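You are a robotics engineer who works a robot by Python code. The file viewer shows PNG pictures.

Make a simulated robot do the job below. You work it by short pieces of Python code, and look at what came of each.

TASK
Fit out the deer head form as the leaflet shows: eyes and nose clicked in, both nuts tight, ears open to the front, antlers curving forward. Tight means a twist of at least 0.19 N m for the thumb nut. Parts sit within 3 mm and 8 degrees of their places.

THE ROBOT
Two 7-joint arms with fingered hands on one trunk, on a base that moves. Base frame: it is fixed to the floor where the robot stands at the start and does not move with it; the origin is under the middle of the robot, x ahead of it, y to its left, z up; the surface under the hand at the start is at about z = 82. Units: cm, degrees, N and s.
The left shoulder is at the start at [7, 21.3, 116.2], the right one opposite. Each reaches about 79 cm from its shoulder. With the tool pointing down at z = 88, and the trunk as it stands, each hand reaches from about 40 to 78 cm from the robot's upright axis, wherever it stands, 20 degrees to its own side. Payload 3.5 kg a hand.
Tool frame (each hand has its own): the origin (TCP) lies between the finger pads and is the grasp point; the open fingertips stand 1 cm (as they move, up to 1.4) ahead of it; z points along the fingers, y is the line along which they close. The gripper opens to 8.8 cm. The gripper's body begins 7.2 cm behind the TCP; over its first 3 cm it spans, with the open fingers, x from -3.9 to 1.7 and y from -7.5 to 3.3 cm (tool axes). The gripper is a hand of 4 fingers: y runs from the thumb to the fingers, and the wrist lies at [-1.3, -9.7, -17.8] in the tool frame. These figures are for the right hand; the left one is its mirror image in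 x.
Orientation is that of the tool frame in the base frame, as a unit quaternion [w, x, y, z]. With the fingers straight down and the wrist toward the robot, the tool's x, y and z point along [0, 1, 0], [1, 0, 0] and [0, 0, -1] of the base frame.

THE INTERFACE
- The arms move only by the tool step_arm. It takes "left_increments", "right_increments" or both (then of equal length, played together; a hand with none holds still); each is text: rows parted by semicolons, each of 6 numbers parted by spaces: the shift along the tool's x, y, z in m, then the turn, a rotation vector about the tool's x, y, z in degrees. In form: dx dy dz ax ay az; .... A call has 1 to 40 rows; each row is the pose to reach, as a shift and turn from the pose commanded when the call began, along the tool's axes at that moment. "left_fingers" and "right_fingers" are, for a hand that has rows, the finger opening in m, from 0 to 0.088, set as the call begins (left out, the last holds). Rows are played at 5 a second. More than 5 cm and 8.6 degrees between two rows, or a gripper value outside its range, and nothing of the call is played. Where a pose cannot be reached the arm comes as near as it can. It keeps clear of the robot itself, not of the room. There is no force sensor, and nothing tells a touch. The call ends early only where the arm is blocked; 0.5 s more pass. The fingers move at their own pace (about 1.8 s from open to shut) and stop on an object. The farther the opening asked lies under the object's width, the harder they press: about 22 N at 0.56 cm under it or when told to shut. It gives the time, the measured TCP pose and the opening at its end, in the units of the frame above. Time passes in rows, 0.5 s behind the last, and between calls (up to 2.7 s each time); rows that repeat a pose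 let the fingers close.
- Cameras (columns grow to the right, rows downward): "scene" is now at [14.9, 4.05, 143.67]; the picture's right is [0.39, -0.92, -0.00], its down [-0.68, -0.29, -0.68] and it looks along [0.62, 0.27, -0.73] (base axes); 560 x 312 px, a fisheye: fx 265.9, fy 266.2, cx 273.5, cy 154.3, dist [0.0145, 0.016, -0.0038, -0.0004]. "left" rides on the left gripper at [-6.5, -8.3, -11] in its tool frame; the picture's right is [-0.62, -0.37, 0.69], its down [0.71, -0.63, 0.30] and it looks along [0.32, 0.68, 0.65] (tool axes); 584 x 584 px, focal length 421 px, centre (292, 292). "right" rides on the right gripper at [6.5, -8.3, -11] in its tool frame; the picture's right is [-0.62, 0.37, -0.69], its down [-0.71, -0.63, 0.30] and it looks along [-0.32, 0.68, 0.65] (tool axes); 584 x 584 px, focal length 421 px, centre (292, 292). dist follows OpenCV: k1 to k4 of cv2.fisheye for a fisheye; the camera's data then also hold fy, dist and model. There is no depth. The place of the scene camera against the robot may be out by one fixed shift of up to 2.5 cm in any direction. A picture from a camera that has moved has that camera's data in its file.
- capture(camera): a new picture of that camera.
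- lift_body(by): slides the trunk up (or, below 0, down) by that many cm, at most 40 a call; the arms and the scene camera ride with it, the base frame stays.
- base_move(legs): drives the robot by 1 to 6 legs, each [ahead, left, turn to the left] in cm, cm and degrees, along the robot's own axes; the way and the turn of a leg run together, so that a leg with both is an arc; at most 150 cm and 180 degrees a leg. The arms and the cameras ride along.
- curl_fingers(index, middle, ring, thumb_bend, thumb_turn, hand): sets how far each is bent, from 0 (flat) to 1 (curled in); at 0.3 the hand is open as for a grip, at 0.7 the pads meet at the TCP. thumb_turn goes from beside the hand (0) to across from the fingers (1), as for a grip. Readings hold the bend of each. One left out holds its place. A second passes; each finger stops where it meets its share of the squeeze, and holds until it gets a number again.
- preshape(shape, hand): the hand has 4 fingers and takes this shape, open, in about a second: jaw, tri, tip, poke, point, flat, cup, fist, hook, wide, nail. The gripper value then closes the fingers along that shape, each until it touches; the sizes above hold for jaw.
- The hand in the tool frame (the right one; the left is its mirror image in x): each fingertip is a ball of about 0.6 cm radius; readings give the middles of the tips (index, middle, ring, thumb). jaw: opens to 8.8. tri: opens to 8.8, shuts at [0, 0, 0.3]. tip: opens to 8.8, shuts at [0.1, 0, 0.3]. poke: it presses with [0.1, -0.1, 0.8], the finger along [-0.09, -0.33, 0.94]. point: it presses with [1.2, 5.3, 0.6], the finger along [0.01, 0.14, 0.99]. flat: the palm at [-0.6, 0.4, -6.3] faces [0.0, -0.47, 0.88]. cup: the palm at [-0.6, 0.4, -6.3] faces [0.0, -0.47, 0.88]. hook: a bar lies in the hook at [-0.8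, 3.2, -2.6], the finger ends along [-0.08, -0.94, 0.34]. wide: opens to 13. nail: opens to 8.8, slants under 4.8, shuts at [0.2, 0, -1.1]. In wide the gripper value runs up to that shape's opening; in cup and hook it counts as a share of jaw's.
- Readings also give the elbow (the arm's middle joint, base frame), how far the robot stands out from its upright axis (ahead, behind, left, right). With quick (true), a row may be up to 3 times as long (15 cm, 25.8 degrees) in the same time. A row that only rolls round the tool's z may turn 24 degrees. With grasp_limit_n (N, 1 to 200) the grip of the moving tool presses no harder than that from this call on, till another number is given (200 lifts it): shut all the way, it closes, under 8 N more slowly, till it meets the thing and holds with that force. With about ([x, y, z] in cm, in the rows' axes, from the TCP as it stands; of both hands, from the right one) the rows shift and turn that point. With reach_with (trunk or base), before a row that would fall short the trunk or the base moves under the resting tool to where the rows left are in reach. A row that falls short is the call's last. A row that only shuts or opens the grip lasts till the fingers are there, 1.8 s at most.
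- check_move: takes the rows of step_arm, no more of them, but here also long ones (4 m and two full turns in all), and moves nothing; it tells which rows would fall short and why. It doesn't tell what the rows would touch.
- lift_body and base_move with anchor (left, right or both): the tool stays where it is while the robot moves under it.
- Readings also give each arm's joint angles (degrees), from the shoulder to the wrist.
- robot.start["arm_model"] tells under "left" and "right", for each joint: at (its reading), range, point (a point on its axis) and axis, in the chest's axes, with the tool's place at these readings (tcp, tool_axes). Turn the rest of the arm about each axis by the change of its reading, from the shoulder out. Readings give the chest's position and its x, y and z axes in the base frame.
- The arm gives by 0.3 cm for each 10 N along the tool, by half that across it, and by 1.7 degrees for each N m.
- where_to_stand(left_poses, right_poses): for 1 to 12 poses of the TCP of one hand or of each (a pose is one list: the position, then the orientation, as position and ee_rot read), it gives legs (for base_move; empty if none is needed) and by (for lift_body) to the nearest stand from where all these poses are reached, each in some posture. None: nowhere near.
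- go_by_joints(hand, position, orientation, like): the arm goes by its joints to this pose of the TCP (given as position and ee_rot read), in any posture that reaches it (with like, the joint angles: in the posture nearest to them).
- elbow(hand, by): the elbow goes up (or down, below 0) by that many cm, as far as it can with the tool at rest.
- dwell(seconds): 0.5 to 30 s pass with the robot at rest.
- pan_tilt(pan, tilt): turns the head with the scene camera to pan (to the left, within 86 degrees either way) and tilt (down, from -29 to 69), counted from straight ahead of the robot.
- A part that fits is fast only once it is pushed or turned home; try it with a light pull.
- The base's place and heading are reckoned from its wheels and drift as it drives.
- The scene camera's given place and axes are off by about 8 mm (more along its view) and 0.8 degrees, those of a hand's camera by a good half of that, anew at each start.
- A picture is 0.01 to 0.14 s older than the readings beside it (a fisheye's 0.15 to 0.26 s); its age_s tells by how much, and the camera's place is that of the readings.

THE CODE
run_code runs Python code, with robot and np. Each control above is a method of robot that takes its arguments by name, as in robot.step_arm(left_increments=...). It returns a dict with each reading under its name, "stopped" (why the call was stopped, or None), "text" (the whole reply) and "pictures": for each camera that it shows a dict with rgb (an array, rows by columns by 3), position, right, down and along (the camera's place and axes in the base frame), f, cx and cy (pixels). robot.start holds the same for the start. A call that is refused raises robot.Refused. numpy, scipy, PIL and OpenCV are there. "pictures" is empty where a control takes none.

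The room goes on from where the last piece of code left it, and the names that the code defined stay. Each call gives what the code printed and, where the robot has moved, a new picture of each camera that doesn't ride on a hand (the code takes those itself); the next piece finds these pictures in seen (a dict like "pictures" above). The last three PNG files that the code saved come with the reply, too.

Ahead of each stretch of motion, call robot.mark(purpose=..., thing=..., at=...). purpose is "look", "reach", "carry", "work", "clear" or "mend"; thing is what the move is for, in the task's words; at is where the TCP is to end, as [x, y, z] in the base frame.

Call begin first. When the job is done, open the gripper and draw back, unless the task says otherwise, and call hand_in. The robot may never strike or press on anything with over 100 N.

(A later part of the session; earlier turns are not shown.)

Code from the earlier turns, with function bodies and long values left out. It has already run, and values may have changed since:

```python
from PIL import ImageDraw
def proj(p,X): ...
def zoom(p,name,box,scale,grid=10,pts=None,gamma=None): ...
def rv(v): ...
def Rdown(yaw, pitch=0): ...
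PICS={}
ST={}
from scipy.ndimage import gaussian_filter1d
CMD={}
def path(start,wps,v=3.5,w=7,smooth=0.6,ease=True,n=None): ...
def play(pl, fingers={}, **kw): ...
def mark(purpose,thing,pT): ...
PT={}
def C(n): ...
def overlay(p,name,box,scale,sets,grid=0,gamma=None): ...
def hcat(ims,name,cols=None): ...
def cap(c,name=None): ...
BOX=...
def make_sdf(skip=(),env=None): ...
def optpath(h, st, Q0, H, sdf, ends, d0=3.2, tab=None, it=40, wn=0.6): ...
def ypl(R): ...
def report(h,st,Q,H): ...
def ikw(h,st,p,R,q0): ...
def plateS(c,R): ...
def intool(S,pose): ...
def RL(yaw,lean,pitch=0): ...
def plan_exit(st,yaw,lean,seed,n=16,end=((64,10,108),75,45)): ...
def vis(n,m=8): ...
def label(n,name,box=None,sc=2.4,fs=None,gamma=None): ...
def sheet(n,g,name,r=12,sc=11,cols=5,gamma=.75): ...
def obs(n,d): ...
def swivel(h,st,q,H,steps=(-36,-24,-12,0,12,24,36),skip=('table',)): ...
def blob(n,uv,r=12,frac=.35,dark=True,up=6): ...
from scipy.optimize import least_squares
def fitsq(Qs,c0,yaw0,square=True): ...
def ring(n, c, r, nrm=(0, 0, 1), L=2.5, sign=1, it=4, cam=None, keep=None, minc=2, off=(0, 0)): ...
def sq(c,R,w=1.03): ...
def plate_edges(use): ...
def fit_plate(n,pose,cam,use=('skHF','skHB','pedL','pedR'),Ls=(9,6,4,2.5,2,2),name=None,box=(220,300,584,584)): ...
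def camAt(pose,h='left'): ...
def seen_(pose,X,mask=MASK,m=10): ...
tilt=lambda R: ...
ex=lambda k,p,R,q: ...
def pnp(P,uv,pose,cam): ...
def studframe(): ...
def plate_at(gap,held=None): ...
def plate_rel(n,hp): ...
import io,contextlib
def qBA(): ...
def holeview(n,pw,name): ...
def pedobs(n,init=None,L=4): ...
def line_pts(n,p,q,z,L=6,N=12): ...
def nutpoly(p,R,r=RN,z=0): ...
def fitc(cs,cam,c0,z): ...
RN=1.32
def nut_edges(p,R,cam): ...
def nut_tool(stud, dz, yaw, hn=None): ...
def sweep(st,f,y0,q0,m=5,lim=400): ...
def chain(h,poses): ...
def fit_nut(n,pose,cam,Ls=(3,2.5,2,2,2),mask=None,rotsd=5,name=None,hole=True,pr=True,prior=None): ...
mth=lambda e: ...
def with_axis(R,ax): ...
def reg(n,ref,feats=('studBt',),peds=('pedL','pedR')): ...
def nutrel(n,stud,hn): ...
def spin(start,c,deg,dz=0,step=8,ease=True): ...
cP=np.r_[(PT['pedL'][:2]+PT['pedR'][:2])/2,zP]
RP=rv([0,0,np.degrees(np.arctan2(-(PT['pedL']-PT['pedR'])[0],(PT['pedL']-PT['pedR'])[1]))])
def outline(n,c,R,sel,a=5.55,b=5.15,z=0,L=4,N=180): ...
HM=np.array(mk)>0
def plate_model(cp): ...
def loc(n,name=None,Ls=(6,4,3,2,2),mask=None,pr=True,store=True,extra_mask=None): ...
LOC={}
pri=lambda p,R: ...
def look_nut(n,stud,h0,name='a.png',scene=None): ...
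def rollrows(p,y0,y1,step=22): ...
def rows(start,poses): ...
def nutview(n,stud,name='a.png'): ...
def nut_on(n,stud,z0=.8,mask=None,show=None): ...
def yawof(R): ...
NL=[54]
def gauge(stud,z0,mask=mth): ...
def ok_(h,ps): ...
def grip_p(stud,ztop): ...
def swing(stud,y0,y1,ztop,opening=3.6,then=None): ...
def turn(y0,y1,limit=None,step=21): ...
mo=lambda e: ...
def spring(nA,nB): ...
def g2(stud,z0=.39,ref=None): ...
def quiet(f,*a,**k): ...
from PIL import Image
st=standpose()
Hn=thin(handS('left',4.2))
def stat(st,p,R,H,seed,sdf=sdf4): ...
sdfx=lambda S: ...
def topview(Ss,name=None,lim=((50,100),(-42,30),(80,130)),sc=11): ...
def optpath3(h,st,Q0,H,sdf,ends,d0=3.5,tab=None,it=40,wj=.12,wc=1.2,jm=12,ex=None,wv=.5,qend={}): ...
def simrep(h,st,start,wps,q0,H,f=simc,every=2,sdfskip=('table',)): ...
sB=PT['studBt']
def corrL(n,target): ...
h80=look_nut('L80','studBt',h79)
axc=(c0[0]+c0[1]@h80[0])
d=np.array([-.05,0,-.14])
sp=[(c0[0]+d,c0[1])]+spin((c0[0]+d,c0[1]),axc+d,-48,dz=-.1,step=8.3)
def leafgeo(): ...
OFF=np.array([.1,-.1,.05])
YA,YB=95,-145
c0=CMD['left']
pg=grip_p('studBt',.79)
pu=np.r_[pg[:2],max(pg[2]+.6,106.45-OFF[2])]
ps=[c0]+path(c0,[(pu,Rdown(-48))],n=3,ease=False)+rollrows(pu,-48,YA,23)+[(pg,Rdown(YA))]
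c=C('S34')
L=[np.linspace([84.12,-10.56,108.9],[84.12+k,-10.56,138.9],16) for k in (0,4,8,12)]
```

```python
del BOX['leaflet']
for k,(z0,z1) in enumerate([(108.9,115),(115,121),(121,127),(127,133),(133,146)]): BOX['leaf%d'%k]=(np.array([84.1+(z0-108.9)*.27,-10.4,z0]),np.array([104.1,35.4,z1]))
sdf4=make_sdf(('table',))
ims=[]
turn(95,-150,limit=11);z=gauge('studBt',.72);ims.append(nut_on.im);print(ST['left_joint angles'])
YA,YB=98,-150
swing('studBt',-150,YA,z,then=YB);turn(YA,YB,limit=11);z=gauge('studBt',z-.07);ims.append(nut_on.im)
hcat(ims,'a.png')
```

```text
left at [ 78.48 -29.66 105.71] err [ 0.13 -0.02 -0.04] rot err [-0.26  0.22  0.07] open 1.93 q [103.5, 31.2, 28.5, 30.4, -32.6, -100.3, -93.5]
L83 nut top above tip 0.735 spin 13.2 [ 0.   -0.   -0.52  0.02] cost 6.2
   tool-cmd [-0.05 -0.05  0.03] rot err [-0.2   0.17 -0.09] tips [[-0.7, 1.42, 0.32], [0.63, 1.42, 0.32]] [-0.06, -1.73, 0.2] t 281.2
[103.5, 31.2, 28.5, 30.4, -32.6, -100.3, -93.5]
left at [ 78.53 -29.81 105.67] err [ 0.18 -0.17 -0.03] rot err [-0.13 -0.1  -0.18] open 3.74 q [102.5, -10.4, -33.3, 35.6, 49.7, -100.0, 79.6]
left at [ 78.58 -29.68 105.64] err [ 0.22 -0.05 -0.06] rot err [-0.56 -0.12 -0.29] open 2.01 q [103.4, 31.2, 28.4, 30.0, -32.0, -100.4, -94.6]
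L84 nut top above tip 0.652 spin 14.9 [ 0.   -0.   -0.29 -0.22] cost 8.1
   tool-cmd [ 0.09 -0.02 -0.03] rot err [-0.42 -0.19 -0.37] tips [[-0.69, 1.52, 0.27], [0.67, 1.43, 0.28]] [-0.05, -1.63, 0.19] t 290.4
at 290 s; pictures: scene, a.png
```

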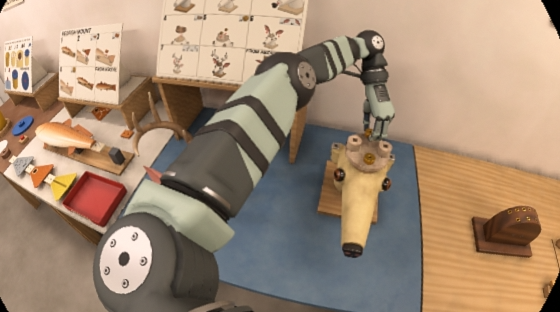

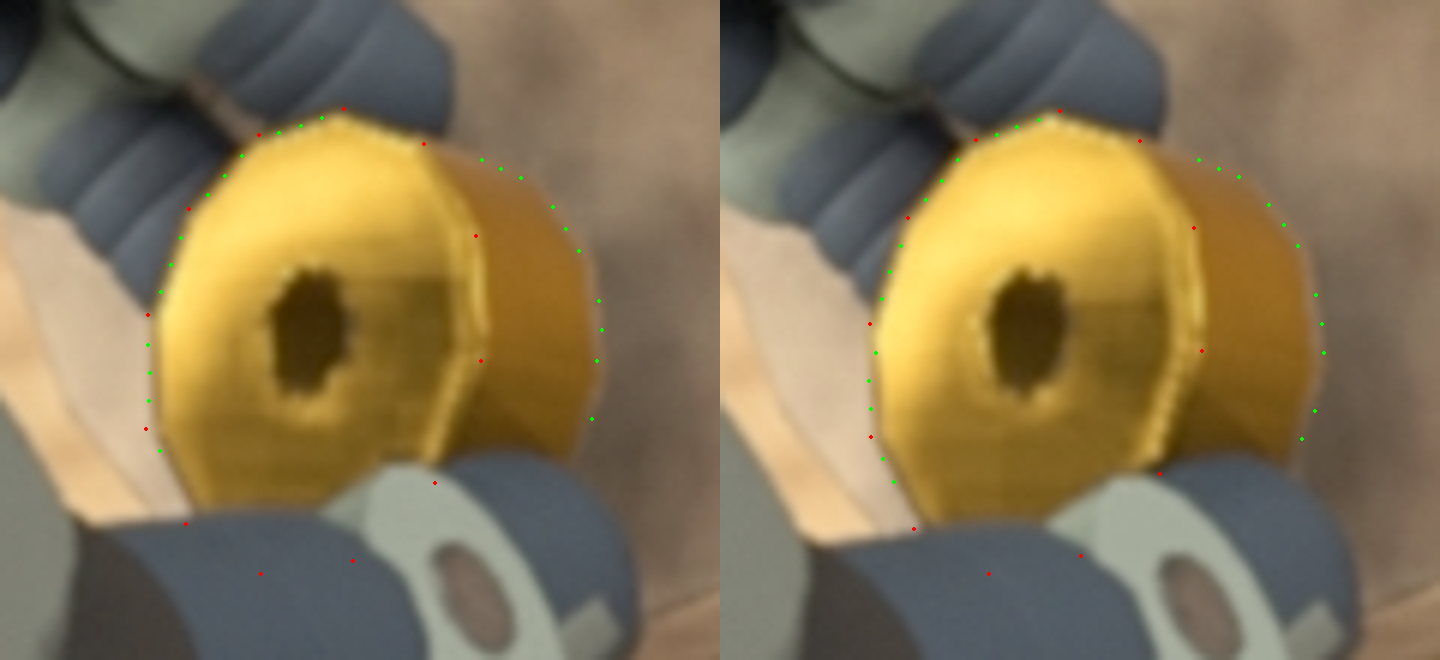

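```python
OFF=np.array([.12,-.08,.02]);ims=[]
for k in range(3):
    swing('studBt',YB,YA,z,then=YB);turn(YA,YB,limit=11);z=gauge('studBt',z-.07);ims.append(nut_on.im)
    if z<.47: break
hcat(ims,'a.png')
```

```text
left at [ 78.32 -29.73 105.72] err [-0.01 -0.08  0.07] rot err [-0.27 -0.31 -0.07] open 3.63 q [103.0, -10.6, -32.4, 36.5, 50.5, -99.1, 79.3]
left at [ 78.41 -29.74 105.64] err [ 0.07 -0.08 -0.01] rot err [-0.67  0.28 -0.14] open 1.8 q [103.5, 31.3, 28.5, 30.4, -31.7, -100.3, -94.8]
L85 nut top above tip 0.569 spin 5.2 [ 0.01 -0.   -0.06 -0.29] cost 8.4
   tool-cmd [ 0.02 -0.06 -0.02] rot err [-0.45  0.18 -0.38] tips [[-0.84, 1.39, 0.4], [0.65, 1.26, 0.32]] [0.13, -1.67, 0.21] t 299.3
left at [ 78.34 -29.76 105.55] err [ 0.01 -0.11 -0.01] rot err [-0.21  0.14  0.05] open 3.67 q [102.8, -10.4, -33.0, 36.0, 49.2, -99.9, 80.1]
left at [ 78.45 -29.72 105.47] err [ 0.11 -0.06 -0.09] rot err [-0.32 -0.02 -0.4 ] open 1.85 q [102.5, 31.0, 29.2, 28.9, -33.3, -101.2, -93.4]
L86 nut top above tip 0.506 spin 9.3 [ 0.   -0.   -0.24 -0.08] cost 6.0
   tool-cmd [ 0.05 -0.03 -0.  ] rot err [-0.22 -0.17 -0.55] tips [[-0.72, 1.49, 0.3], [0.76, 1.44, 0.27]] [0.01, -1.72, 0.22] t 308.4
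left at [ 78.39 -29.74 105.55] err [ 0.06 -0.08  0.05] rot err [-0.11  0.01 -0.07] open 3.63 q [102.6, -10.5, -33.2, 35.8, 50.4, -99.9, 79.0]
left at [ 78.53 -29.69 105.63] err [ 0.2  -0.03  0.13] rot err [-0.16 -0.01 -0.51] open 1.74 q [103.2, 31.1, 28.3, 30.0, -32.4, -100.4, -94.3]
L87 nut top above tip 0.450 spin 9.6 [ 0.01 -0.   -0.27 -0.09] cost 5.3
   tool-cmd [ 0.03 -0.04  0.04] rot err [-0.09 -0.12 -0.59] tips [[-0.8, 1.43, 0.3], [0.77, 1.33, 0.25]] [0.1, -1.74, 0.17] t 317.1
at 317 s; pictures: scene
```

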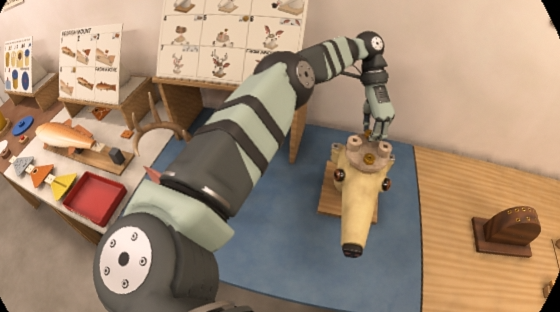

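```python
for n in ['L%d'%k for k in range(61,73)]:
    t,R=LOC[n];s=PICS[n]['st'];f=s['left_fingertips'];b=io.StringIO()
    with contextlib.redirect_stdout(b): nut_on(n,'studFt',z0=.39,mask=lambda e:e[:,1]>385)
    print(b.getvalue().strip()[:42],'yaw %.1f'%yawof(R),s['time'],[x[:2] for x in (f[0],f[1],f[3])])
swing('studBt',YB,YA,z,then=-20);turn(YA,-22,limit=11);ycur=-22;ims=[g2('studBt',.42)];nut_on('L%d'%NL[0],'studBt',.42,mth)
```

```text
L61 nut top above tip 0.362 spin 21.2 [-0. yaw 114.6 231.9 [[-0.77, 1.58], [0.65, 1.49], [-0.25, -1.63]]
L62 nut top above tip 0.439 spin 21.1 [ 0. yaw -20.4 236.8 [[-0.75, 2.39], [0.86, 2.45], [-0.02, -2.47]]
L63 nut top above tip 0.431 spin 21.4 [ 0. yaw -20.4 238.3 [[-0.92, 1.37], [0.78, 1.38], [-0.03, -1.62]]
L64 nut top above tip 0.458 spin 23.0 [ 0. yaw -39.9 239.5 [[-0.72, 1.48], [0.77, 1.2], [-0.63, -1.63]]
L65 nut top above tip 0.386 spin 10.9 [ 0. yaw -54.9 240.7 [[-0.83, 1.49], [0.89, 1.15], [-0.57, -1.64]]
L66 nut top above tip 0.380 spin 23.8 [-0. yaw -80.0 242.1 [[-0.8, 1.07], [0.8, 1.41], [-0.17, -1.62]]
L67 nut top above tip 0.374 spin 21.9 [ 0. yaw -80.1 243.6 [[-0.69, 2.4], [0.79, 2.35], [-0.03, -2.45]]
L68 nut top above tip 0.378 spin 3.5 [ 0.0 yaw -80.1 244.1 [[-0.69, 2.4], [0.79, 2.35], [-0.03, -2.45]]
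L69 nut top above tip 0.424 spin 20.8 [ 0. yaw -80.1 245.4 [[-0.83, 1.58], [0.68, 1.38], [0.03, -1.55]]
L70 nut top above tip 0.452 spin 23.9 [ 0. yaw -93.9 246.7 [[-0.74, 1.64], [0.71, 1.32], [-0.4, -1.45]]
L71 nut top above tip 0.435 spin 22.8 [ 0. yaw -101.5 247.7 [[-0.74, 1.64], [0.74, 1.3], [-0.52, -1.51]]
L72 nut top above tip 0.440 spin 19.7 [-0. yaw -102.3 249.2 [[-0.82, 2.44], [0.68, 2.42], [-0.15, -2.44]]
left at [ 78.27 -29.73 105.55] err [-0.06 -0.07  0.11] rot err [ 0.13  0.1  -0.32] open 3.6 q [103.0, -10.5, -32.5, 36.6, 48.7, -99.2, 80.7]
left at [ 78.49 -29.58 105.48] err [0.15 0.07 0.04] rot err [-0.38 -0.29 -0.15] open 1.74 q [145.6, 16.2, -1.9, 104.2, 13.1, -1.4, -3.0]
L88 yaw -22  21.5 | lag -0.20 (read -0.15) tilt [-0.36 -0.3 ] shift [-0.01  0.14 -0.04] tips [[-0.72, 1.5], [0.71, 1.36], [0.0, -1.66]]
L88 nut top above tip 0.425 spin 15.5 [-0.    0.02 -0.11 -0.25] cost 8.7
at 325 s; pictures: scene
```

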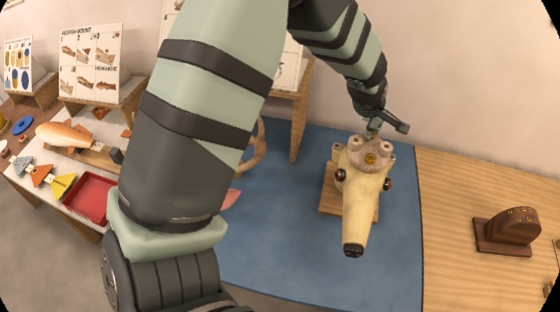

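```python
def crop(n,sc=5): return zoom(PICS[n],None,(265,325,385,435),sc,0,gamma=.8)
turn(-22,-72,step=17);ycur=-72;g2('studBt',.4);nut_on('L%d'%NL[0],'studBt',.41,mth)
hcat([crop('L%d'%k) for k in (NL[0]-1,NL[0])],'a.png')
```

```text
left at [ 78.49 -29.63 105.49] err [0.16 0.03 0.05] rot err [-0.24 -0.22 -0.6 ] open 1.76 q [141.8, 28.5, -8.5, 90.7, -17.6, -24.8, -51.1]
L89 yaw -72  25.8 | lag -0.44 (read -0.60) tilt [-0.29  0.04] shift [ 0.04  0.11 -0.04] tips [[-0.7, 1.52], [0.74, 1.54], [0.16, -1.56]]
L89 nut top above tip 0.406 spin 25.1 [ 0.01  0.01 -0.05 -0.35] cost 8.1
at 326 s; pictures: scene, a.png
```

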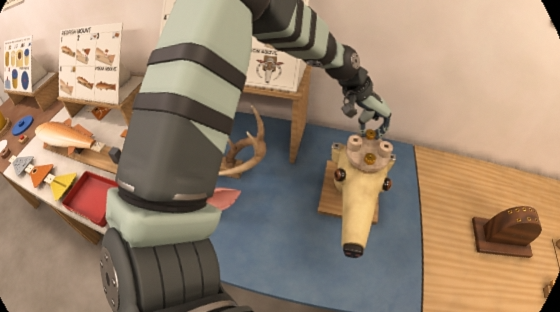

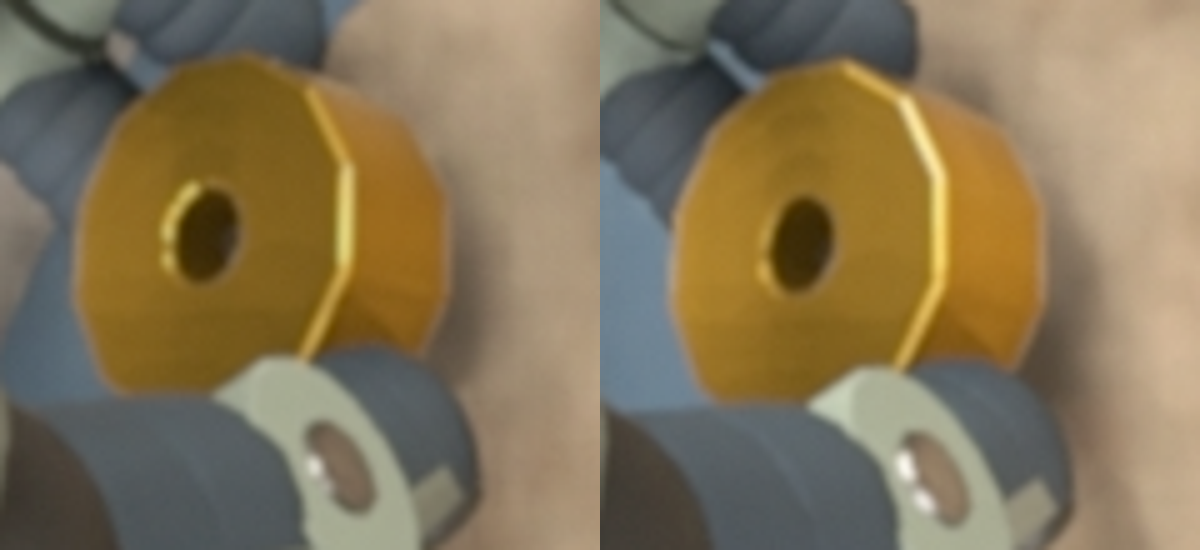

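```python
def spinof(n,stud='studBt',z0=.39,mask=mth):
    b=io.StringIO()
    with contextlib.redirect_stdout(b): z=nut_on(n,stud,z0,mask)
    return z,float(b.getvalue().split('spin')[1].split()[0])
prev=spinof('L89');ims=[crop('L89',4)]
for y in (-112,-150):
    turn(ycur,y,step=17);dy=y-ycur;ycur=y;g2('studBt',.4);n='L%d'%NL[0];s=spinof(n);slip=(s[1]-prev[1]-dy+15)%30-15;print(s,'slip',round(slip,1));prev=s;ims.append(crop(n,4))
    if abs(slip)>6 or ST['left_fingertips'][3][0]<-.3: break
hcat(ims,'a.png')
```

```text
left at [ 78.5  -29.63 105.46] err [0.17 0.03 0.02] rot err [-0.55 -0.15 -0.42] open 1.87 q [126.0, 33.5, -0.1, 64.2, -36.4, -58.7, -69.4]
L90 yaw -112  16.6 | lag -0.32 (read -0.42) tilt [-0.33  0.09] shift [ 0.04  0.04 -0.  ] tips [[-0.73, 1.45], [0.84, 1.43], [0.16, -1.56]]
(np.float64(0.40257811878061783), 16.5) slip 2.2
left at [ 78.62 -29.75 105.31] err [ 0.28 -0.09 -0.13] rot err [-0.57  0.04  0.07] open 1.86 q [103.0, 31.4, 28.9, 30.0, -33.6, -100.3, -92.9]
L91 yaw -150  18.1 | lag -0.04 (read 0.07) tilt [-0.21  0.4 ] shift [ 0.1  -0.02 -0.04] tips [[-0.73, 1.51], [0.78, 1.33], [-0.2, -1.69]]
(np.float64(0.4149180536380089), 15.5) slip 7.0
at 328 s; pictures: scene, a.png
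```

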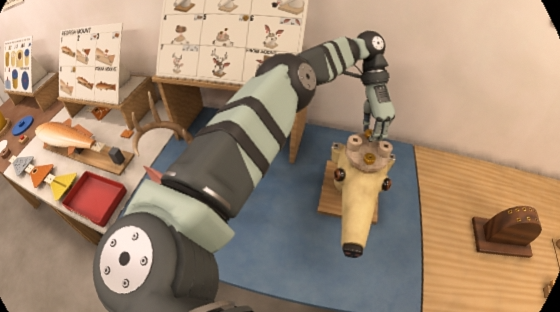

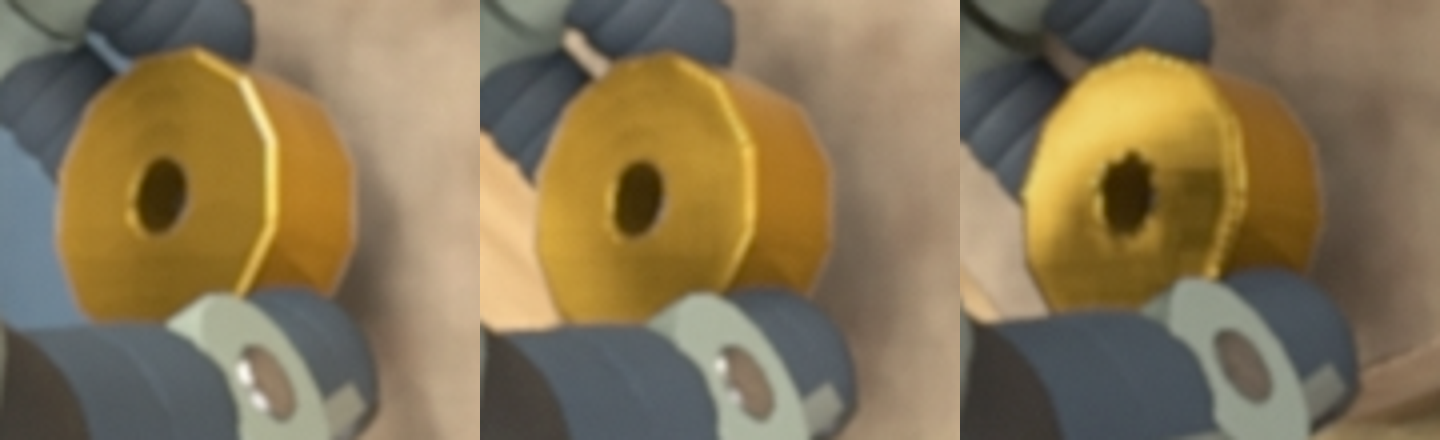

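```python
ycur=-26;zt=.39
c0=CMD['left'];pg=grip_p('studBt',zt);pu=np.r_[pg[:2],106.45-OFF[2]]
offx=lambda y:pg+Rdown(y)[:,0]*.12
ps=[c0,(pu,Rdown(-150))]+rollrows(pu,-150,ycur,23)+[(offx(ycur),Rdown(ycur))];ok_('left',ps[1:])
play({'left':ps},{'left':3.6})
play({'left':[CMD['left']]},{'left':0},grasp_limit_n=200)
g2('studBt',.39);n='L%d'%NL[0];prev=spinof(n);print(prev);ims=[crop(n,4)]
for y in (-44,-60):
    play({'left':[(offx(yy),Rdown(yy)) for yy in np.linspace(ycur,y,4)[1:]]});dy=y-ycur;ycur=y;g2('studBt',.39);n='L%d'%NL[0];s=spinof(n);slip=(s[1]-prev[1]-dy+5)%30-5;print(s,'slip',round(slip,1));prev=s;ims.append(crop(n,4))
    if slip>10: break
hcat(ims,'a.png')
```

```text
left at [ 78.47 -29.73 105.41] err [ 0.09 -0.18  0.03] rot err [-0.08  0.21 -0.12] open 3.72 q [145.5, 17.0, -3.0, 103.4, 9.9, -2.6, -7.1]
left at [ 78.47 -29.76 105.38] err [ 0.09 -0.21 -0.  ] rot err [-0.12  0.32 -0.12] open 1.99 q [145.4, 16.9, -3.0, 103.3, 9.9, -2.7, -7.1]
L92 yaw -26  18.4 | lag -0.09 (read -0.12) tilt [ 0.25 -0.37] shift [-0.25  0.16 -0.04] tips [[-0.79, 1.5], [0.83, 1.49], [0.0, -1.63]]
(np.float64(0.42422064915366886), 16.7)
left at [ 78.45 -29.6  105.45] err [ 0.03 -0.03  0.07] rot err [-0.09 -0.14 -0.18] open 1.71 q [145.6, 22.2, -6.6, 100.9, -2.1, -7.4, -26.7]
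L93 yaw -44  10.9 | lag -0.08 (read -0.18) tilt [-0.07 -0.22] shift [-0.11  0.11 -0.02] tips [[-0.75, 1.53], [0.73, 1.39], [-0.24, -1.52]]
(np.float64(0.395622695357598), 12.0) slip 13.3
at 335 s; pictures: scene, a.png
```

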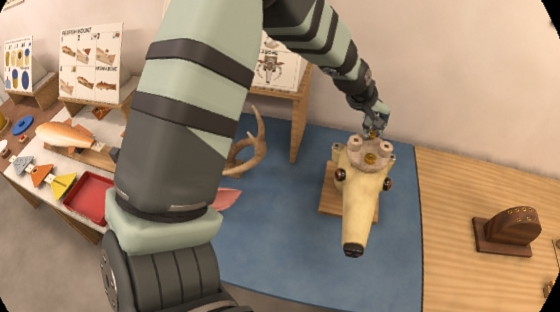

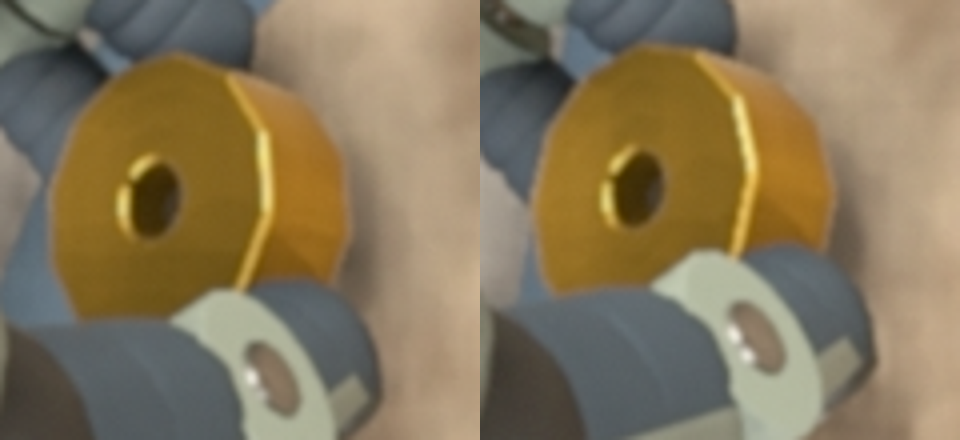

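```python
ims=[crop('L93',4)]
for y in (-58,-70):
    play({'left':[(offx(yy),Rdown(yy)) for yy in np.linspace(ycur,y,4)[1:]]});dy=y-ycur;ycur=y;g2('studBt',.39);n='L%d'%NL[0];s=spinof(n);slip=(s[1]-prev[1]-dy+5)%30-5;print(s,'slip',round(slip,1));prev=s;ims.append(crop(n,4))
    if ST['left_fingertips'][3][0]<-.47: break
hcat(ims,'a.png')
```

```text
left at [ 78.52 -29.65 105.38] err [ 0.08 -0.05 -0.  ] rot err [-0.1  -0.12 -0.01] open 1.64 q [144.0, 25.4, -8.2, 96.3, -10.5, -14.9, -39.6]
L94 yaw -58  28.7 | lag 0.19 (read -0.01) tilt [-0.07 -0.08] shift [ 0.    0.14 -0.02] tips [[-0.75, 1.53], [0.65, 1.44], [-0.24, -1.52]]
(np.float64(0.38490391039567323), 29.6) slip 1.6
left at [ 78.49 -29.67 105.38] err [ 0.04 -0.05 -0.  ] rot err [-0.   -0.11 -0.03] open 1.66 q [141.7, 27.7, -8.8, 91.3, -17.1, -23.1, -48.8]
L95 yaw -70  19.4 | lag 0.15 (read -0.03) tilt [-0.07  0.03] shift [-0.02  0.1  -0.04] tips [[-0.75, 1.53], [0.8, 1.4], [-0.24, -1.52]]
(np.float64(0.3861011319600116), 19.9) slip 2.3
at 337 s; pictures: scene, a.png
```

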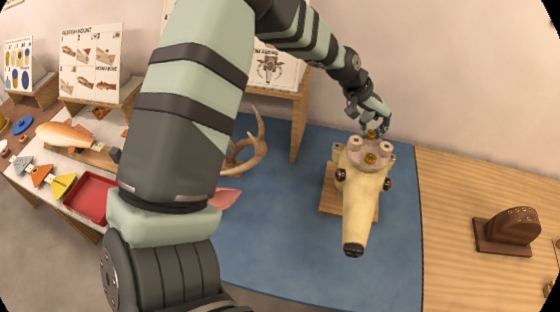

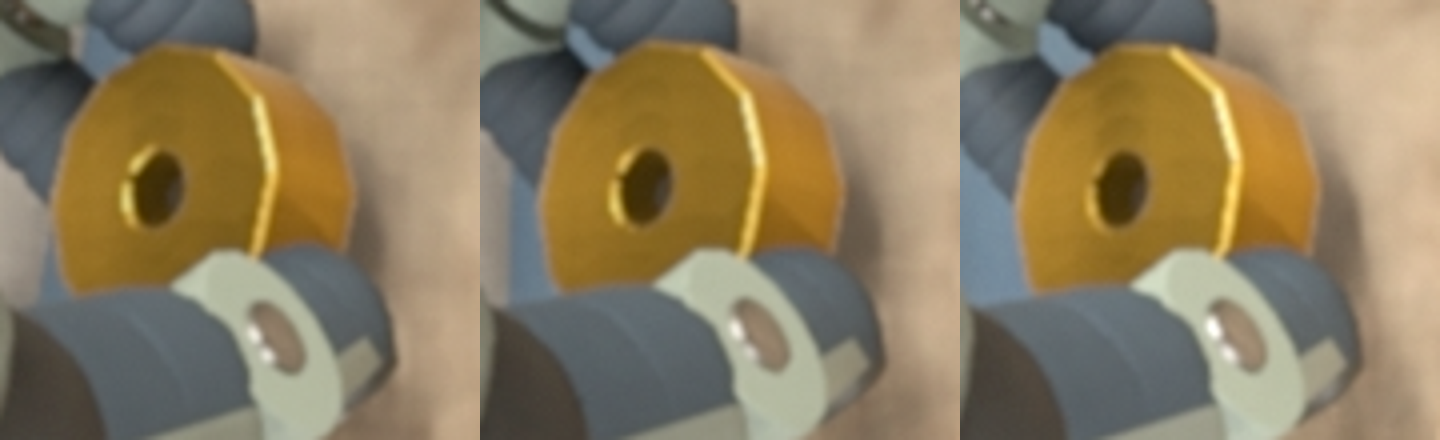

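```python
ims=[crop('L95',3)]
for y in (-85,-100,-115,-130):
    play({'left':[(offx(yy),Rdown(yy)) for yy in np.linspace(ycur,y,4)[1:]]});dy=y-ycur;ycur=y;g2('studBt',.39);n='L%d'%NL[0];s=spinof(n);slip=(s[1]-prev[1]-dy+5)%30-5;print(s,'slip',round(slip,1));prev=s;ims.append(crop(n,3))
    if ST['left_fingertips'][3][0]<-.47 or slip>8: break
hcat(ims,'a.png')
```

```text
left at [ 78.22 -29.64 105.46] err [-0.24  0.01  0.08] rot err [ 0.    0.   -0.15] open 1.69 q [137.5, 29.8, -8.2, 83.4, -24.8, -34.7, -57.8]
L96 yaw -85  7.9  | lag 0.09 (read -0.15) tilt [-0.    0.09] shift [-0.31  0.05 -0.09] tips [[-0.82, 1.28], [0.78, 1.44], [-0.15, -1.5]]
(np.float64(0.38907719788584755), 7.7) slip 2.8
left at [ 78.25 -29.56 105.44] err [-0.2   0.12  0.06] rot err [0.03 0.11 0.09] open 1.69 q [131.2, 31.7, -4.9, 72.8, -31.8, -47.6, -64.0]
L97 yaw -100  8.6  | lag 0.32 (read 0.09) tilt [ 0.02 -0.18] shift [-0.25  0.09 -0.04] tips [[-0.82, 1.28], [0.86, 1.41], [-0.34, -1.49]]
(np.float64(0.4046935477346155), 2.4) slip 9.7
at 339 s; pictures: scene, a.png
```

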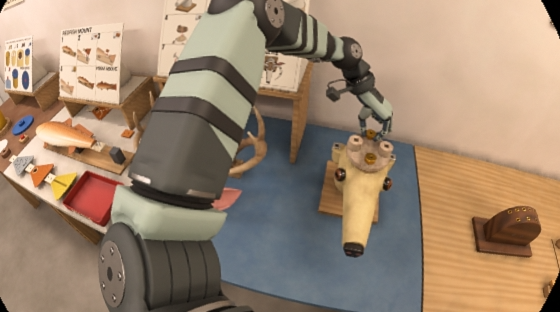

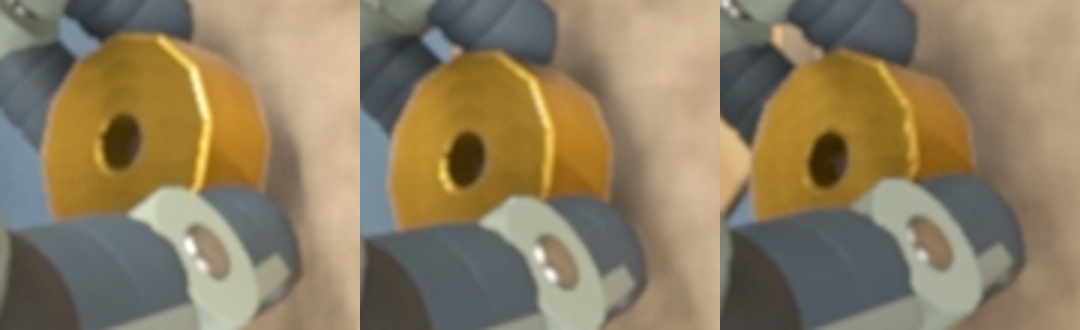

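```python
ims=[crop('L97',3)]
for y in (-111,):
    play({'left':[(offx(yy),Rdown(yy)) for yy in np.linspace(ycur,y,4)[1:]]});dy=y-ycur;ycur=y;g2('studBt',.39);n='L%d'%NL[0];s=spinof(n);slip=(s[1]-prev[1]-dy+5)%30-5;print(s,'slip',round(slip,1));prev=s;ims.append(crop(n,3))
hcat(ims,'a.png')
for n in ['L69','L70','L71','L72']: print(n,yawof(LOC[n][1]))
```

```text
left at [ 78.48 -30.3  105.46] err [ 0.03 -0.6   0.08] rot err [-0.26 -0.02 -0.39] open 1.2 q [125.8, 32.9, -0.4, 64.2, -36.7, -57.5, -68.1]
L98 yaw -111  4.9  | lag -0.31 (read -0.39) tilt [-0.12  0.14] shift [0.24 0.65 0.03] tips [[-0.68, 0.91], [0.72, 0.71], [1.18, 0.57]]
(np.float64(0.360461887794392), 5.4) slip 14.0
L69 -80.07799351018696
L70 -93.89674493794493
L71 -101.52944260891672
L72 -102.27216347069078
at 340 s; pictures: scene, a.png
```

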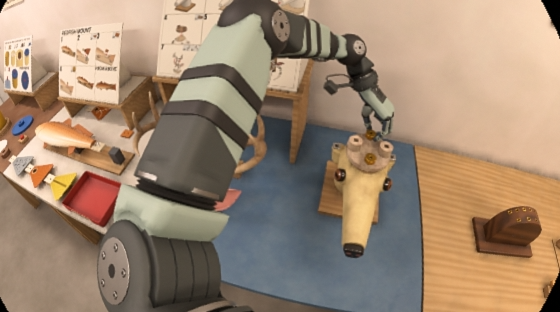

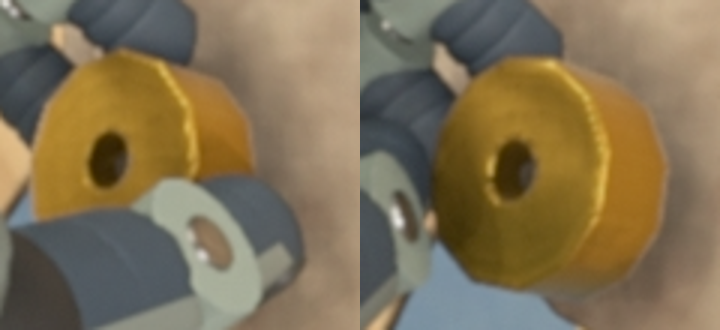

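```python
print(ST['left_fingertips'])
mark('mend','thumb nut',PT['studBt']+[0,0,.1])
y1=-66;c0=CMD['left'];pu=np.r_[pg[:2],106.45-OFF[2]]
ps=[c0,(pu,Rdown(ycur))]+rollrows(pu,ycur,y1,20)+[(offx(y1),Rdown(y1))];ok_('left',ps[1:])
play({'left':ps},{'left':3.6});ycur=y1
g2('studBt',.39);nF='L%d'%NL[0];print(spinof(nF,mask=mo),LOC[nF][1].T@(sB+[0,0,.39]-LOC[nF][0]))
hcat([crop(nF,5),Image.fromarray(PICS[nF]['rgb'])],'a.png')
```

```text
[[-0.68, 0.91, 0.24], [0.72, 0.71, 0.13], [2.19, -0.38, -5.48], [1.18, 0.57, -0.73]]
left at [ 78.56 -29.75 105.43] err [ 0.12 -0.14  0.05] rot err [-0.23  0.22 -0.07] open 3.68 q [142.6, 27.0, -8.9, 93.1, -15.4, -20.5, -45.7]
L99 yaw -66  8.5  | lag 0.01 (read -0.07) tilt [-0.11 -0.3 ] shift [-0.08  0.18 -0.06] tips [[-0.71, 2.4], [0.74, 2.38], [-0.02, -2.54]]
(np.float64(0.363548743517937), 8.9) [ 0.04 -0.06 -0.29]
at 343 s; pictures: scene, a.png
```

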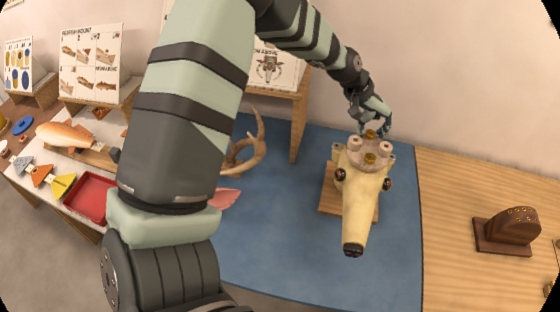

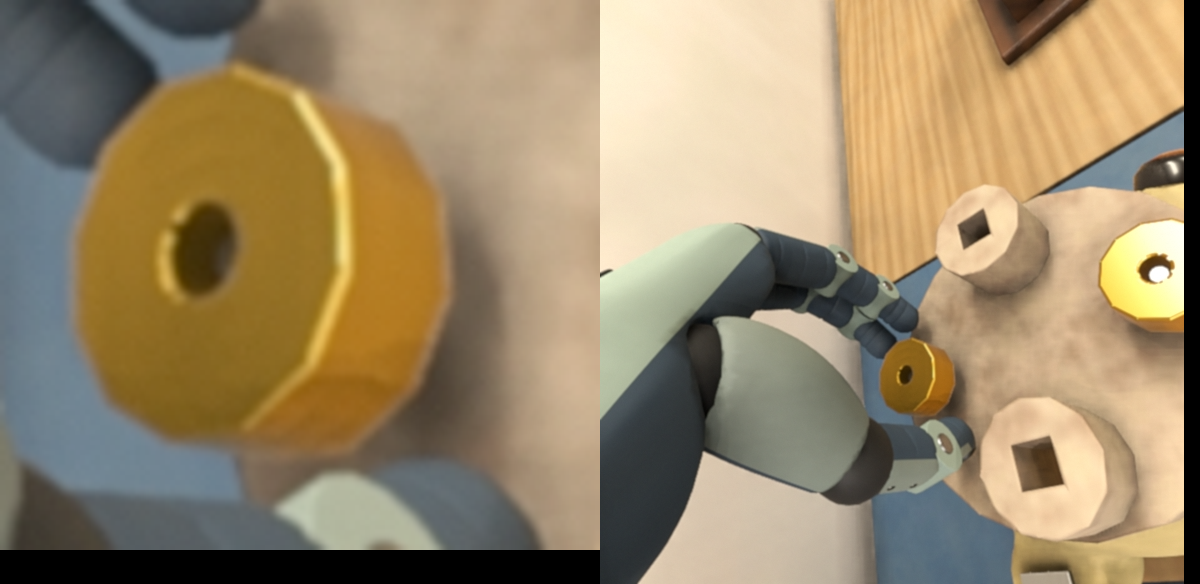

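```python
mark('work','thumb nut',PT['studBt']+[0,0,-.05])
pg=pg+[0,0,-.13];offx=lambda y:pg+Rdown(y)[:,0]*.15+Rdown(y)[:,1]*-.04
play({'left':[(offx(ycur),Rdown(ycur))]*2},{'left':0},grasp_limit_n=200)
g2('studBt',.39);n='L%d'%NL[0];nG=n;prev=spinof(n);print(prev,ST['left_fingertips']);ims=[crop(n,3)]
for y in (-78,-86):
    play({'left':[(offx(yy),Rdown(yy)) for yy in np.linspace(ycur,y,3)[1:]]});dy=y-ycur;ycur=y;g2('studBt',.39);n='L%d'%NL[0];s=spinof(n);slip=(s[1]-prev[1]-dy+5)%30-5;print(s,'slip',round(slip,1),ST['left_fingertips'][3]);prev=s;ims.append(crop(n,3))
    if ST['left_fingertips'][3][0]<-.5: break
hcat(ims,'a.png')
```

```text
left at [ 78.43 -29.73 105.38] err [-0.03 -0.17  0.13] rot err [-0.35  0.11 -0.32] open 1.77 q [142.5, 27.1, -9.0, 93.0, -15.6, -20.4, -46.0]
L100 yaw -66  7.8  | lag -0.16 (read -0.32) tilt [-0.18 -0.22] shift [-0.12  0.24 -0.08] tips [[-0.74, 1.39], [0.78, 1.29], [0.07, -1.74]]
(np.float64(0.3735940562379891), 5.9) [[-0.74, 1.39, 0.28], [0.78, 1.29, 0.38], [2.1, -0.65, -4.96], [0.07, -1.74, 0.27]]
left at [ 78.74 -29.62 105.25] err [ 0.27 -0.03 -0.  ] rot err [-0.23  0.02  0.22] open 1.57 q [139.6, 29.0, -9.0, 87.1, -21.6, -28.9, -53.7]
L101 yaw -78  8.6  | lag 0.29 (read 0.22) tilt [-0.36  0.35] shift [ 0.13  0.19 -0.1 ] tips [[-0.8, 1.35], [0.66, 1.33], [-0.4, -1.58]]
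(np.float64(0.41167458956583625), 9.1) slip 15.2 [-0.4, -1.58, 0.28]
left at [ 78.69 -29.63 105.23] err [ 0.2  -0.02 -0.02] rot err [-0.39 -0.29  0.27] open 1.54 q [137.1, 29.9, -8.4, 82.7, -25.5, -34.9, -58.2]
L102 yaw -86  7.5  | lag 0.45 (read 0.27) tilt [-0.2   0.44] shift [ 0.07  0.13 -0.08] tips [[-0.72, 1.58], [0.86, 1.17], [-0.46, -1.49]]
(np.float64(0.3891111547039015), 8.5) slip 7.4 [-0.46, -1.49, 0.23]
at 346 s; pictures: scene, a.png
```

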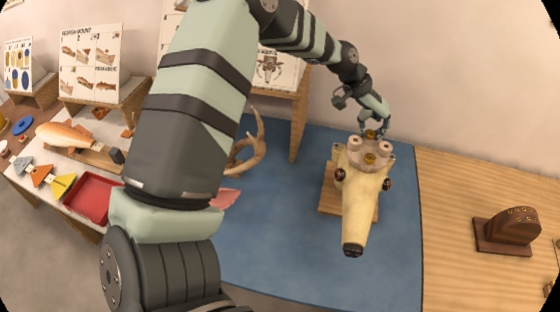

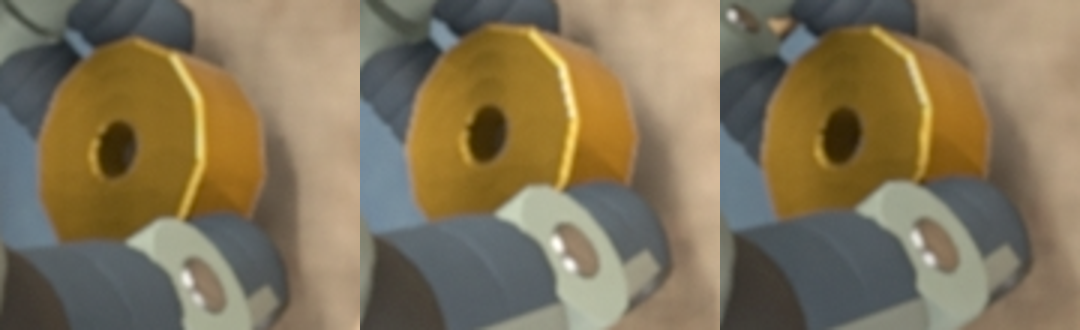

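```python
y=-91;play({'left':[(offx(y),Rdown(y))]});ycur=y;g2('studBt',.39);nA='L%d'%NL[0];print(spinof(nA),ST['left_fingertips'])
mark('clear','thumb nut',PT['studBt']+[0,0,3])
play({'left':[CMD['left']]},{'left':3.7});g2('studBt',.39);nB='L%d'%NL[0];print(spinof(nB,mask=mo));spring(nA,nB)
hcat([crop(nA,4),crop(nB,4)],'a.png')
```

```text
left at [ 78.58 -29.52 105.29] err [0.09 0.1  0.04] rot err [-0.2   0.16  0.37] open 1.54 q [135.1, 30.7, -7.4, 79.3, -27.9, -39.3, -60.3]
L103 yaw -91  6.0  | lag 0.58 (read 0.37) tilt [-0.14  0.07] shift [ 0.    0.08 -0.07] tips [[-0.89, 1.36], [0.98, 1.27], [-0.46, -1.49]]
(np.float64(0.425346425871621), 9.2) [[-0.89, 1.36, 0.29], [0.98, 1.27, 0.25], [2.27, -0.33, -5.48], [-0.46, -1.49, 0.23]]
left at [ 78.51 -29.77 105.3 ] err [ 0.03 -0.15  0.05] rot err [-0.11  0.02  0.01] open 3.64 q [135.0, 30.7, -7.2, 79.0, -28.1, -39.8, -60.3]
L104 yaw -91  13.3 | lag 0.13 (read 0.01) tilt [-0.14 -0.11] shift [-0.05  0.14 -0.12] tips [[-0.82, 2.49], [0.71, 2.53], [-0.02, -2.6]]
(np.float64(0.36132283728011627), 12.9)
give: shift (tool axes) [ 0.06 -0.06  0.05] turn (tool axes) [-0.    0.18 -0.45] dq [ 0.1  0.  -0.2  0.3  0.2  0.5  0. ]
at 349 s; pictures: scene, a.png
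```

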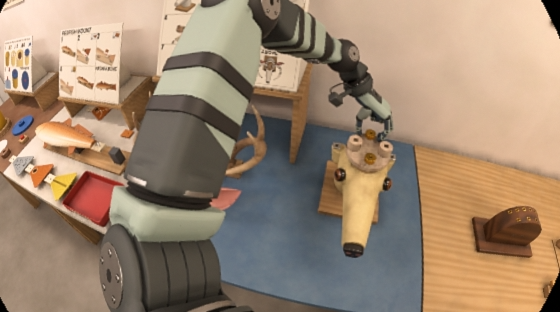

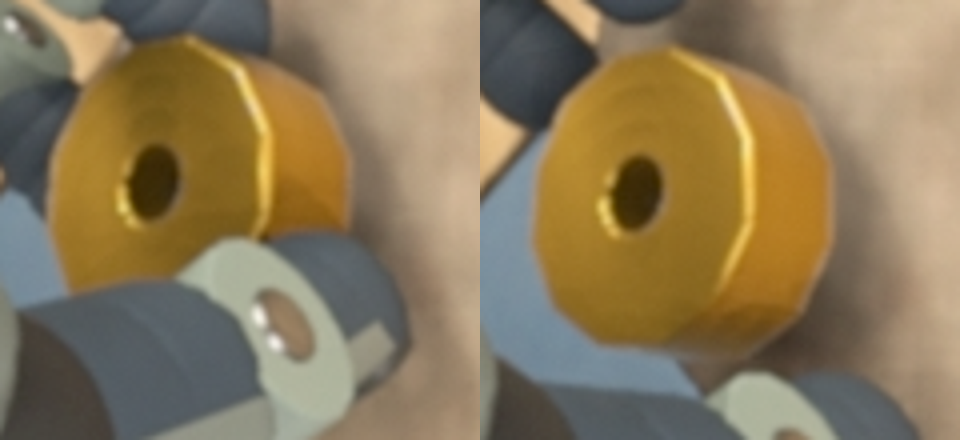

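```python
from scipy.ndimage import map_coordinates
def polar(n,stud,z=.375):
    c=camAt(LOC[n]);a=PICS[n]['rgb'].astype(float);th=np.radians(np.arange(0,360,.5));r=np.arange(1.0,1.55,.005)
    P=PT[stud]+np.stack([np.outer(r,np.cos(th)),np.outer(r,np.sin(th)),np.full((len(r),len(th)),z)],-1).reshape(-1,3);uv=proj(c,P)
    return np.stack([map_coordinates(a[...,k],[uv[:,1],uv[:,0]],order=3).reshape(len(r),-1) for k in range(3)],-1),th,r
def spin2(n,stud,z=.375):
    A,th,r=polar(n,stud,z);G=np.linalg.norm(gaussian_filter1d(gaussian_filter1d(A,3,axis=0,order=1),2,axis=1,mode='wrap'),axis=2)
    c=camAt(LOC[n]);uv=proj(c,PT[stud]+np.c_[1.3*np.cos(th),1.3*np.sin(th),0*th+z]);vis=uv[:,1]<380 if PICS[n]['st']['left_opening']<3 else uv[:,1]<500
    sc=[]
    for s in np.arange(0,30,.5):
        d=(th-np.radians(s))%np.radians(30)-np.radians(15);rr=RN*np.cos(np.radians(15))/np.cos(d);best=0
        # let each 60-degree stretch slide radially a little
        tot=0
        for k in range(0,720,60):
            idx=(np.arange(k,k+120))%720;idx=idx[vis[idx]]
            if len(idx)<100: continue
            x=(idx-idx[0])%720/120-.5
            tot+=max(map_coordinates(G,[(rr[idx]+dr+sl_*x-1)/.005,idx],order=1).sum() for dr in np.arange(-.07,.071,.01) for sl_ in (-.03,0,.03))
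        sc.append(tot)
    sc=np.array(sc);z_=(sc*np.exp(1j*np.arange(60)/60*2*np.pi)).sum();return round(float(np.degrees(np.angle(z_))%360/12),1)
for n in ['L%d'%k for k in range(88,105)]: print(n,'yaw %.0f'%yawof(LOC[n][1]),spin2(n,'studBt'))
for n in ['L%d'%k for k in range(58,74)]: print(n,'yaw %.0f'%yawof(LOC[n][1]),spin2(n,'studFt',.39))
```

```text
L88 yaw -22 18.1
L89 yaw -72 26.7
L90 yaw -112 16.2
L91 yaw -150 16.1
L92 yaw -26 18.2
L93 yaw -44 8.7
L94 yaw -58 26.7
L95 yaw -70 18.2
L96 yaw -85 8.2
L97 yaw -100 8.3
L98 yaw -111 4.9
L99 yaw -66 8.0
L100 yaw -66 7.6
L101 yaw -78 6.8
L102 yaw -86 6.6
L103 yaw -90 5.9
L104 yaw -91 7.6
L58 yaw 115 15.7
L59 yaw 115 11.6
L60 yaw -80 24.7
L61 yaw 115 21.8
L62 yaw -20 21.1
L63 yaw -20 20.5
L64 yaw -40 18.9
L65 yaw -55 9.2
L66 yaw -80 23.1
L67 yaw -80 22.1
L68 yaw -80 21.7
L69 yaw -80 22.3
L70 yaw -94 21.4
L71 yaw -102 22.4
L72 yaw -102 22.2
L73 yaw -102 22.2
at 349 s; pictures: none, as the robot has not moved
```

```python
ims=[];vis={'earSL':[],'earSR':[]}
for f in vis:
    for n in sorted(LOC,key=lambda s:int(s[1:])):
        c=camAt(LOC[n]);u,v=proj(c,PT[f])
        if not(25<u<559 and 25<v<559) or HM[int(v),int(u)] or (PT[f]-c['position'])@c['along']<3: continue
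        px=PICS[n]['rgb'][int(v)-15:int(v)+16,int(u)-15:int(u)+16].reshape(-1,3).astype(float)
        grey=((np.ptp(px,axis=1)<35)&(px.mean(1)>90)).mean()
        if grey>.1: vis[f].append((n,round(yawof(LOC[n][1])),round(grey,2)))
print(vis)
def sockcrop(n,f,r=40,sc=4.5,sets=()):
    c=camAt(LOC[n]);u,v=proj(c,PT[f]);im=overlay(PICS[n],None,(u-r,v-r,u+r,v+r),sc,[proj(c,s) for s in sets]+[[[u,v]]],gamma=.9);ImageDraw.Draw(im).text((3,3),n+' '+f,fill=(255,255,0));return im
ims=[]
for f in vis:
    last=None
    for n,y,g in vis[f]:
        if last is None or abs(y-last)>8 or n in('L77',): ims.append(sockcrop(n,f,40,3.5));last=y
print(len(ims));hcat(ims,'a.png',5)
```

```text
{'earSL': [('L47', -50, np.float64(0.56)), ('L48', -50, np.float64(0.71)), ('L49', -50, np.float64(0.76)), ('L55', 92, np.float64(0.11)), ('L56', 97, np.float64(0.38)), ('L57', 97, np.float64(0.34)), ('L58', 115, np.float64(0.64)), ('L59', 115, np.float64(0.64)), ('L61', 115, np.float64(0.62)), ('L77', -12, np.float64(0.55)), ('L78', -13, np.float64(0.33)), ('L79', -12, np.float64(0.14)), ('L80', -12, np.float64(0.15)), ('L82', 95, np.float64(0.77)), ('L97', -100, np.float64(0.24))], 'earSR': [('L47', -50, np.float64(0.33)), ('L62', -20, np.float64(0.54)), ('L63', -20, np.float64(0.68)), ('L64', -40, np.float64(0.33)), ('L77', -12, np.float64(0.37)), ('L78', -13, np.float64(0.26)), ('L79', -12, np.float64(0.25)), ('L80', -12, np.float64(0.27)), ('L81', -60, np.float64(0.1)), ('L88', -22, np.float64(0.49)), ('L92', -26, np.float64(0.25))]}
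12
at 349 s; pictures: a.png
```

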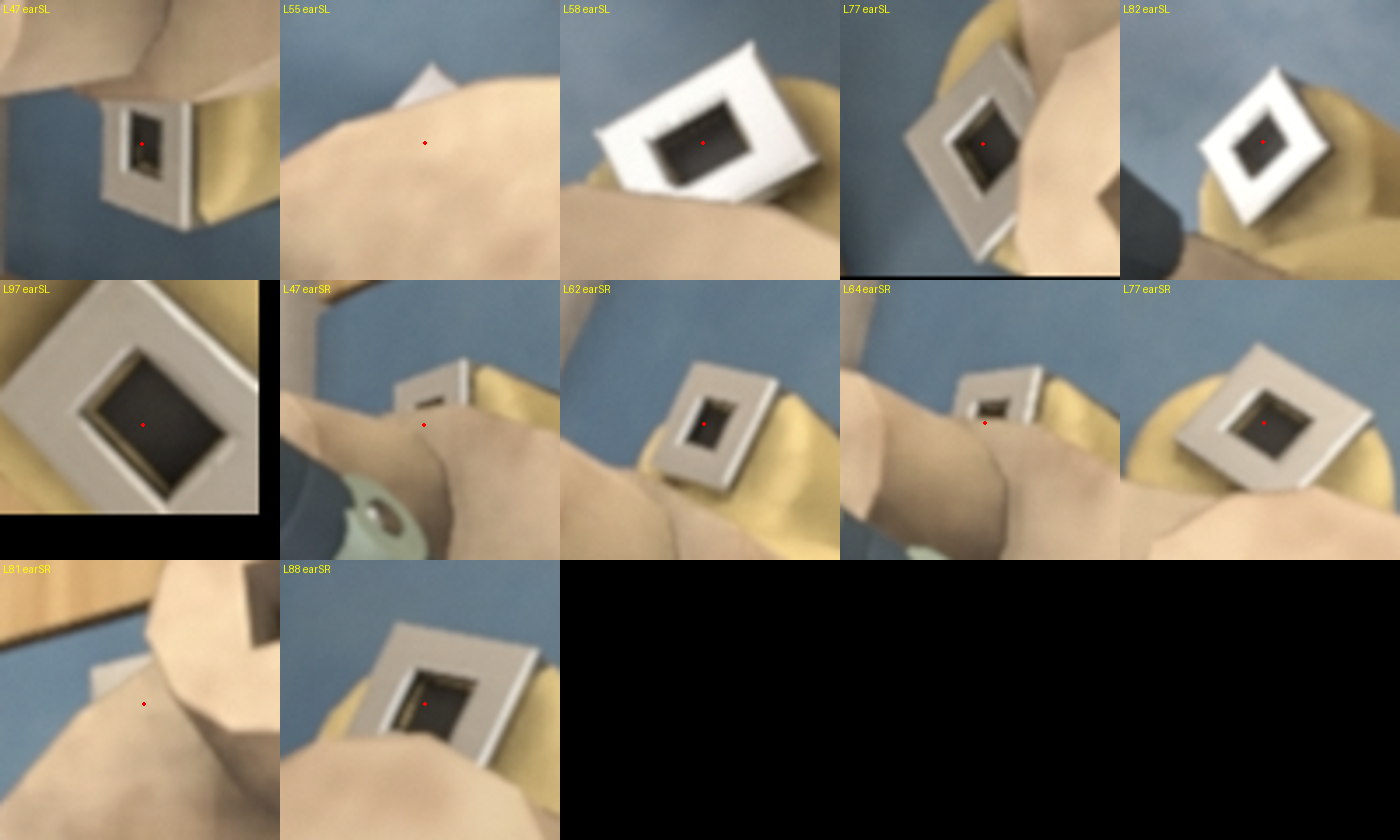

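```python
def tile(n,f,pts,ox,oy,r=40,sc=3.5):
    u,v=proj(camAt(LOC[n]),PT[f]);return [(int(u-r)+(x-ox)/sc-.5,int(v-r)+(y-oy)/sc-.5) for x,y in pts]
PKS={'earSL':[('L58',tile('L58','earSL',[(752,41),(595,133),(818,158)],560,0),tile('L58','earSL',[(727,98),(647,141),(753,150),(679,188)],560,0)),
 ('L77',tile('L77','earSL',[(905,137),(1000,42),(977,258)],840,0),tile('L77','earSL',[(944,141),(991,95),(985,197)],840,0)),
 ('L82',tile('L82','earSL',[(1277,66),(1198,145),(1247,225),(1328,146)],1120,0),tile('L82','earSL',[(1268,111),(1231,149),(1251,181),(1287,144)],1120,0))],
 'earSR':[('L62',tile('L62','earSR',[(695,361),(774,378),(722,488),(651,468)],560,280),tile('L62','earSR',[(703,396),(737,403),(714,451),(681,443)],560,280)),
 ('L77',tile('L77','earSR',[(1258,342),(1369,410),(1176,438)],1120,280),tile('L77','earSR',[(1264,389),(1314,420),(1275,462),(1226,431)],1120,280)),
 ('L88',tile('L88','earSR',[(398,622),(534,647)],280,560),tile('L88','earSR',[(413,668),(478,681)],280,560))]}
def sqc(c,s,yaw): return np.array(c)+np.array([[1,1,0],[-1,1,0],[-1,-1,0],[1,-1,0]])*s/2@rv([0,0,yaw]).T
SOCK={}
for f in PKS:
    def res(x):
        r=[]
        for n,o,i in PKS[f]:
            c=camAt(LOC[n])
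            for pts,s in((o,x[3]),(i,x[4])):
                uv=proj(c,sqc(x[:3],s,x[5]))
                for p in pts: d=uv-p;r+=list(d[np.linalg.norm(d,axis=1).argmin()])
        return np.array(r)
    s=least_squares(res,np.r_[PT[f],2.1,.9,1],loss='soft_l1',f_scale=.5);print(f,s.x.round(3),np.abs(s.fun).mean().round(2));SOCK[f]=s.x
def sqe(c,s,yaw,m=8): q=sqc(c,s,yaw);return np.vstack([np.linspace(q[k],q[(k+1)%4],m,endpoint=False) for k in range(4)])
ims=[sockcrop(n,f,40,4.5,[sqe(SOCK[f][:3],SOCK[f][3],SOCK[f][5],4),sqe(SOCK[f][:3],SOCK[f][4],SOCK[f][5],3)]) for f,ns in (('earSL',['L47','L58','L77','L97']),('earSR',['L62','L77','L82','L88'])) for n in ns]
hcat(ims,'a.png',4)
print((RP.T@(SOCK['earSL'][:3]-cP)).round(2),(RP.T@(SOCK['earSR'][:3]-cP)).round(2))
```

```text
earSL [ 78.37 -22.48  99.48   1.88   0.87   0.95] 0.49
earSR [ 78.57 -37.06  99.46   1.87   0.83   1.42] 0.37
[ 4.06  7.22 -4.47] [ 3.98 -7.36 -4.49]
at 349 s; pictures: a.png
```

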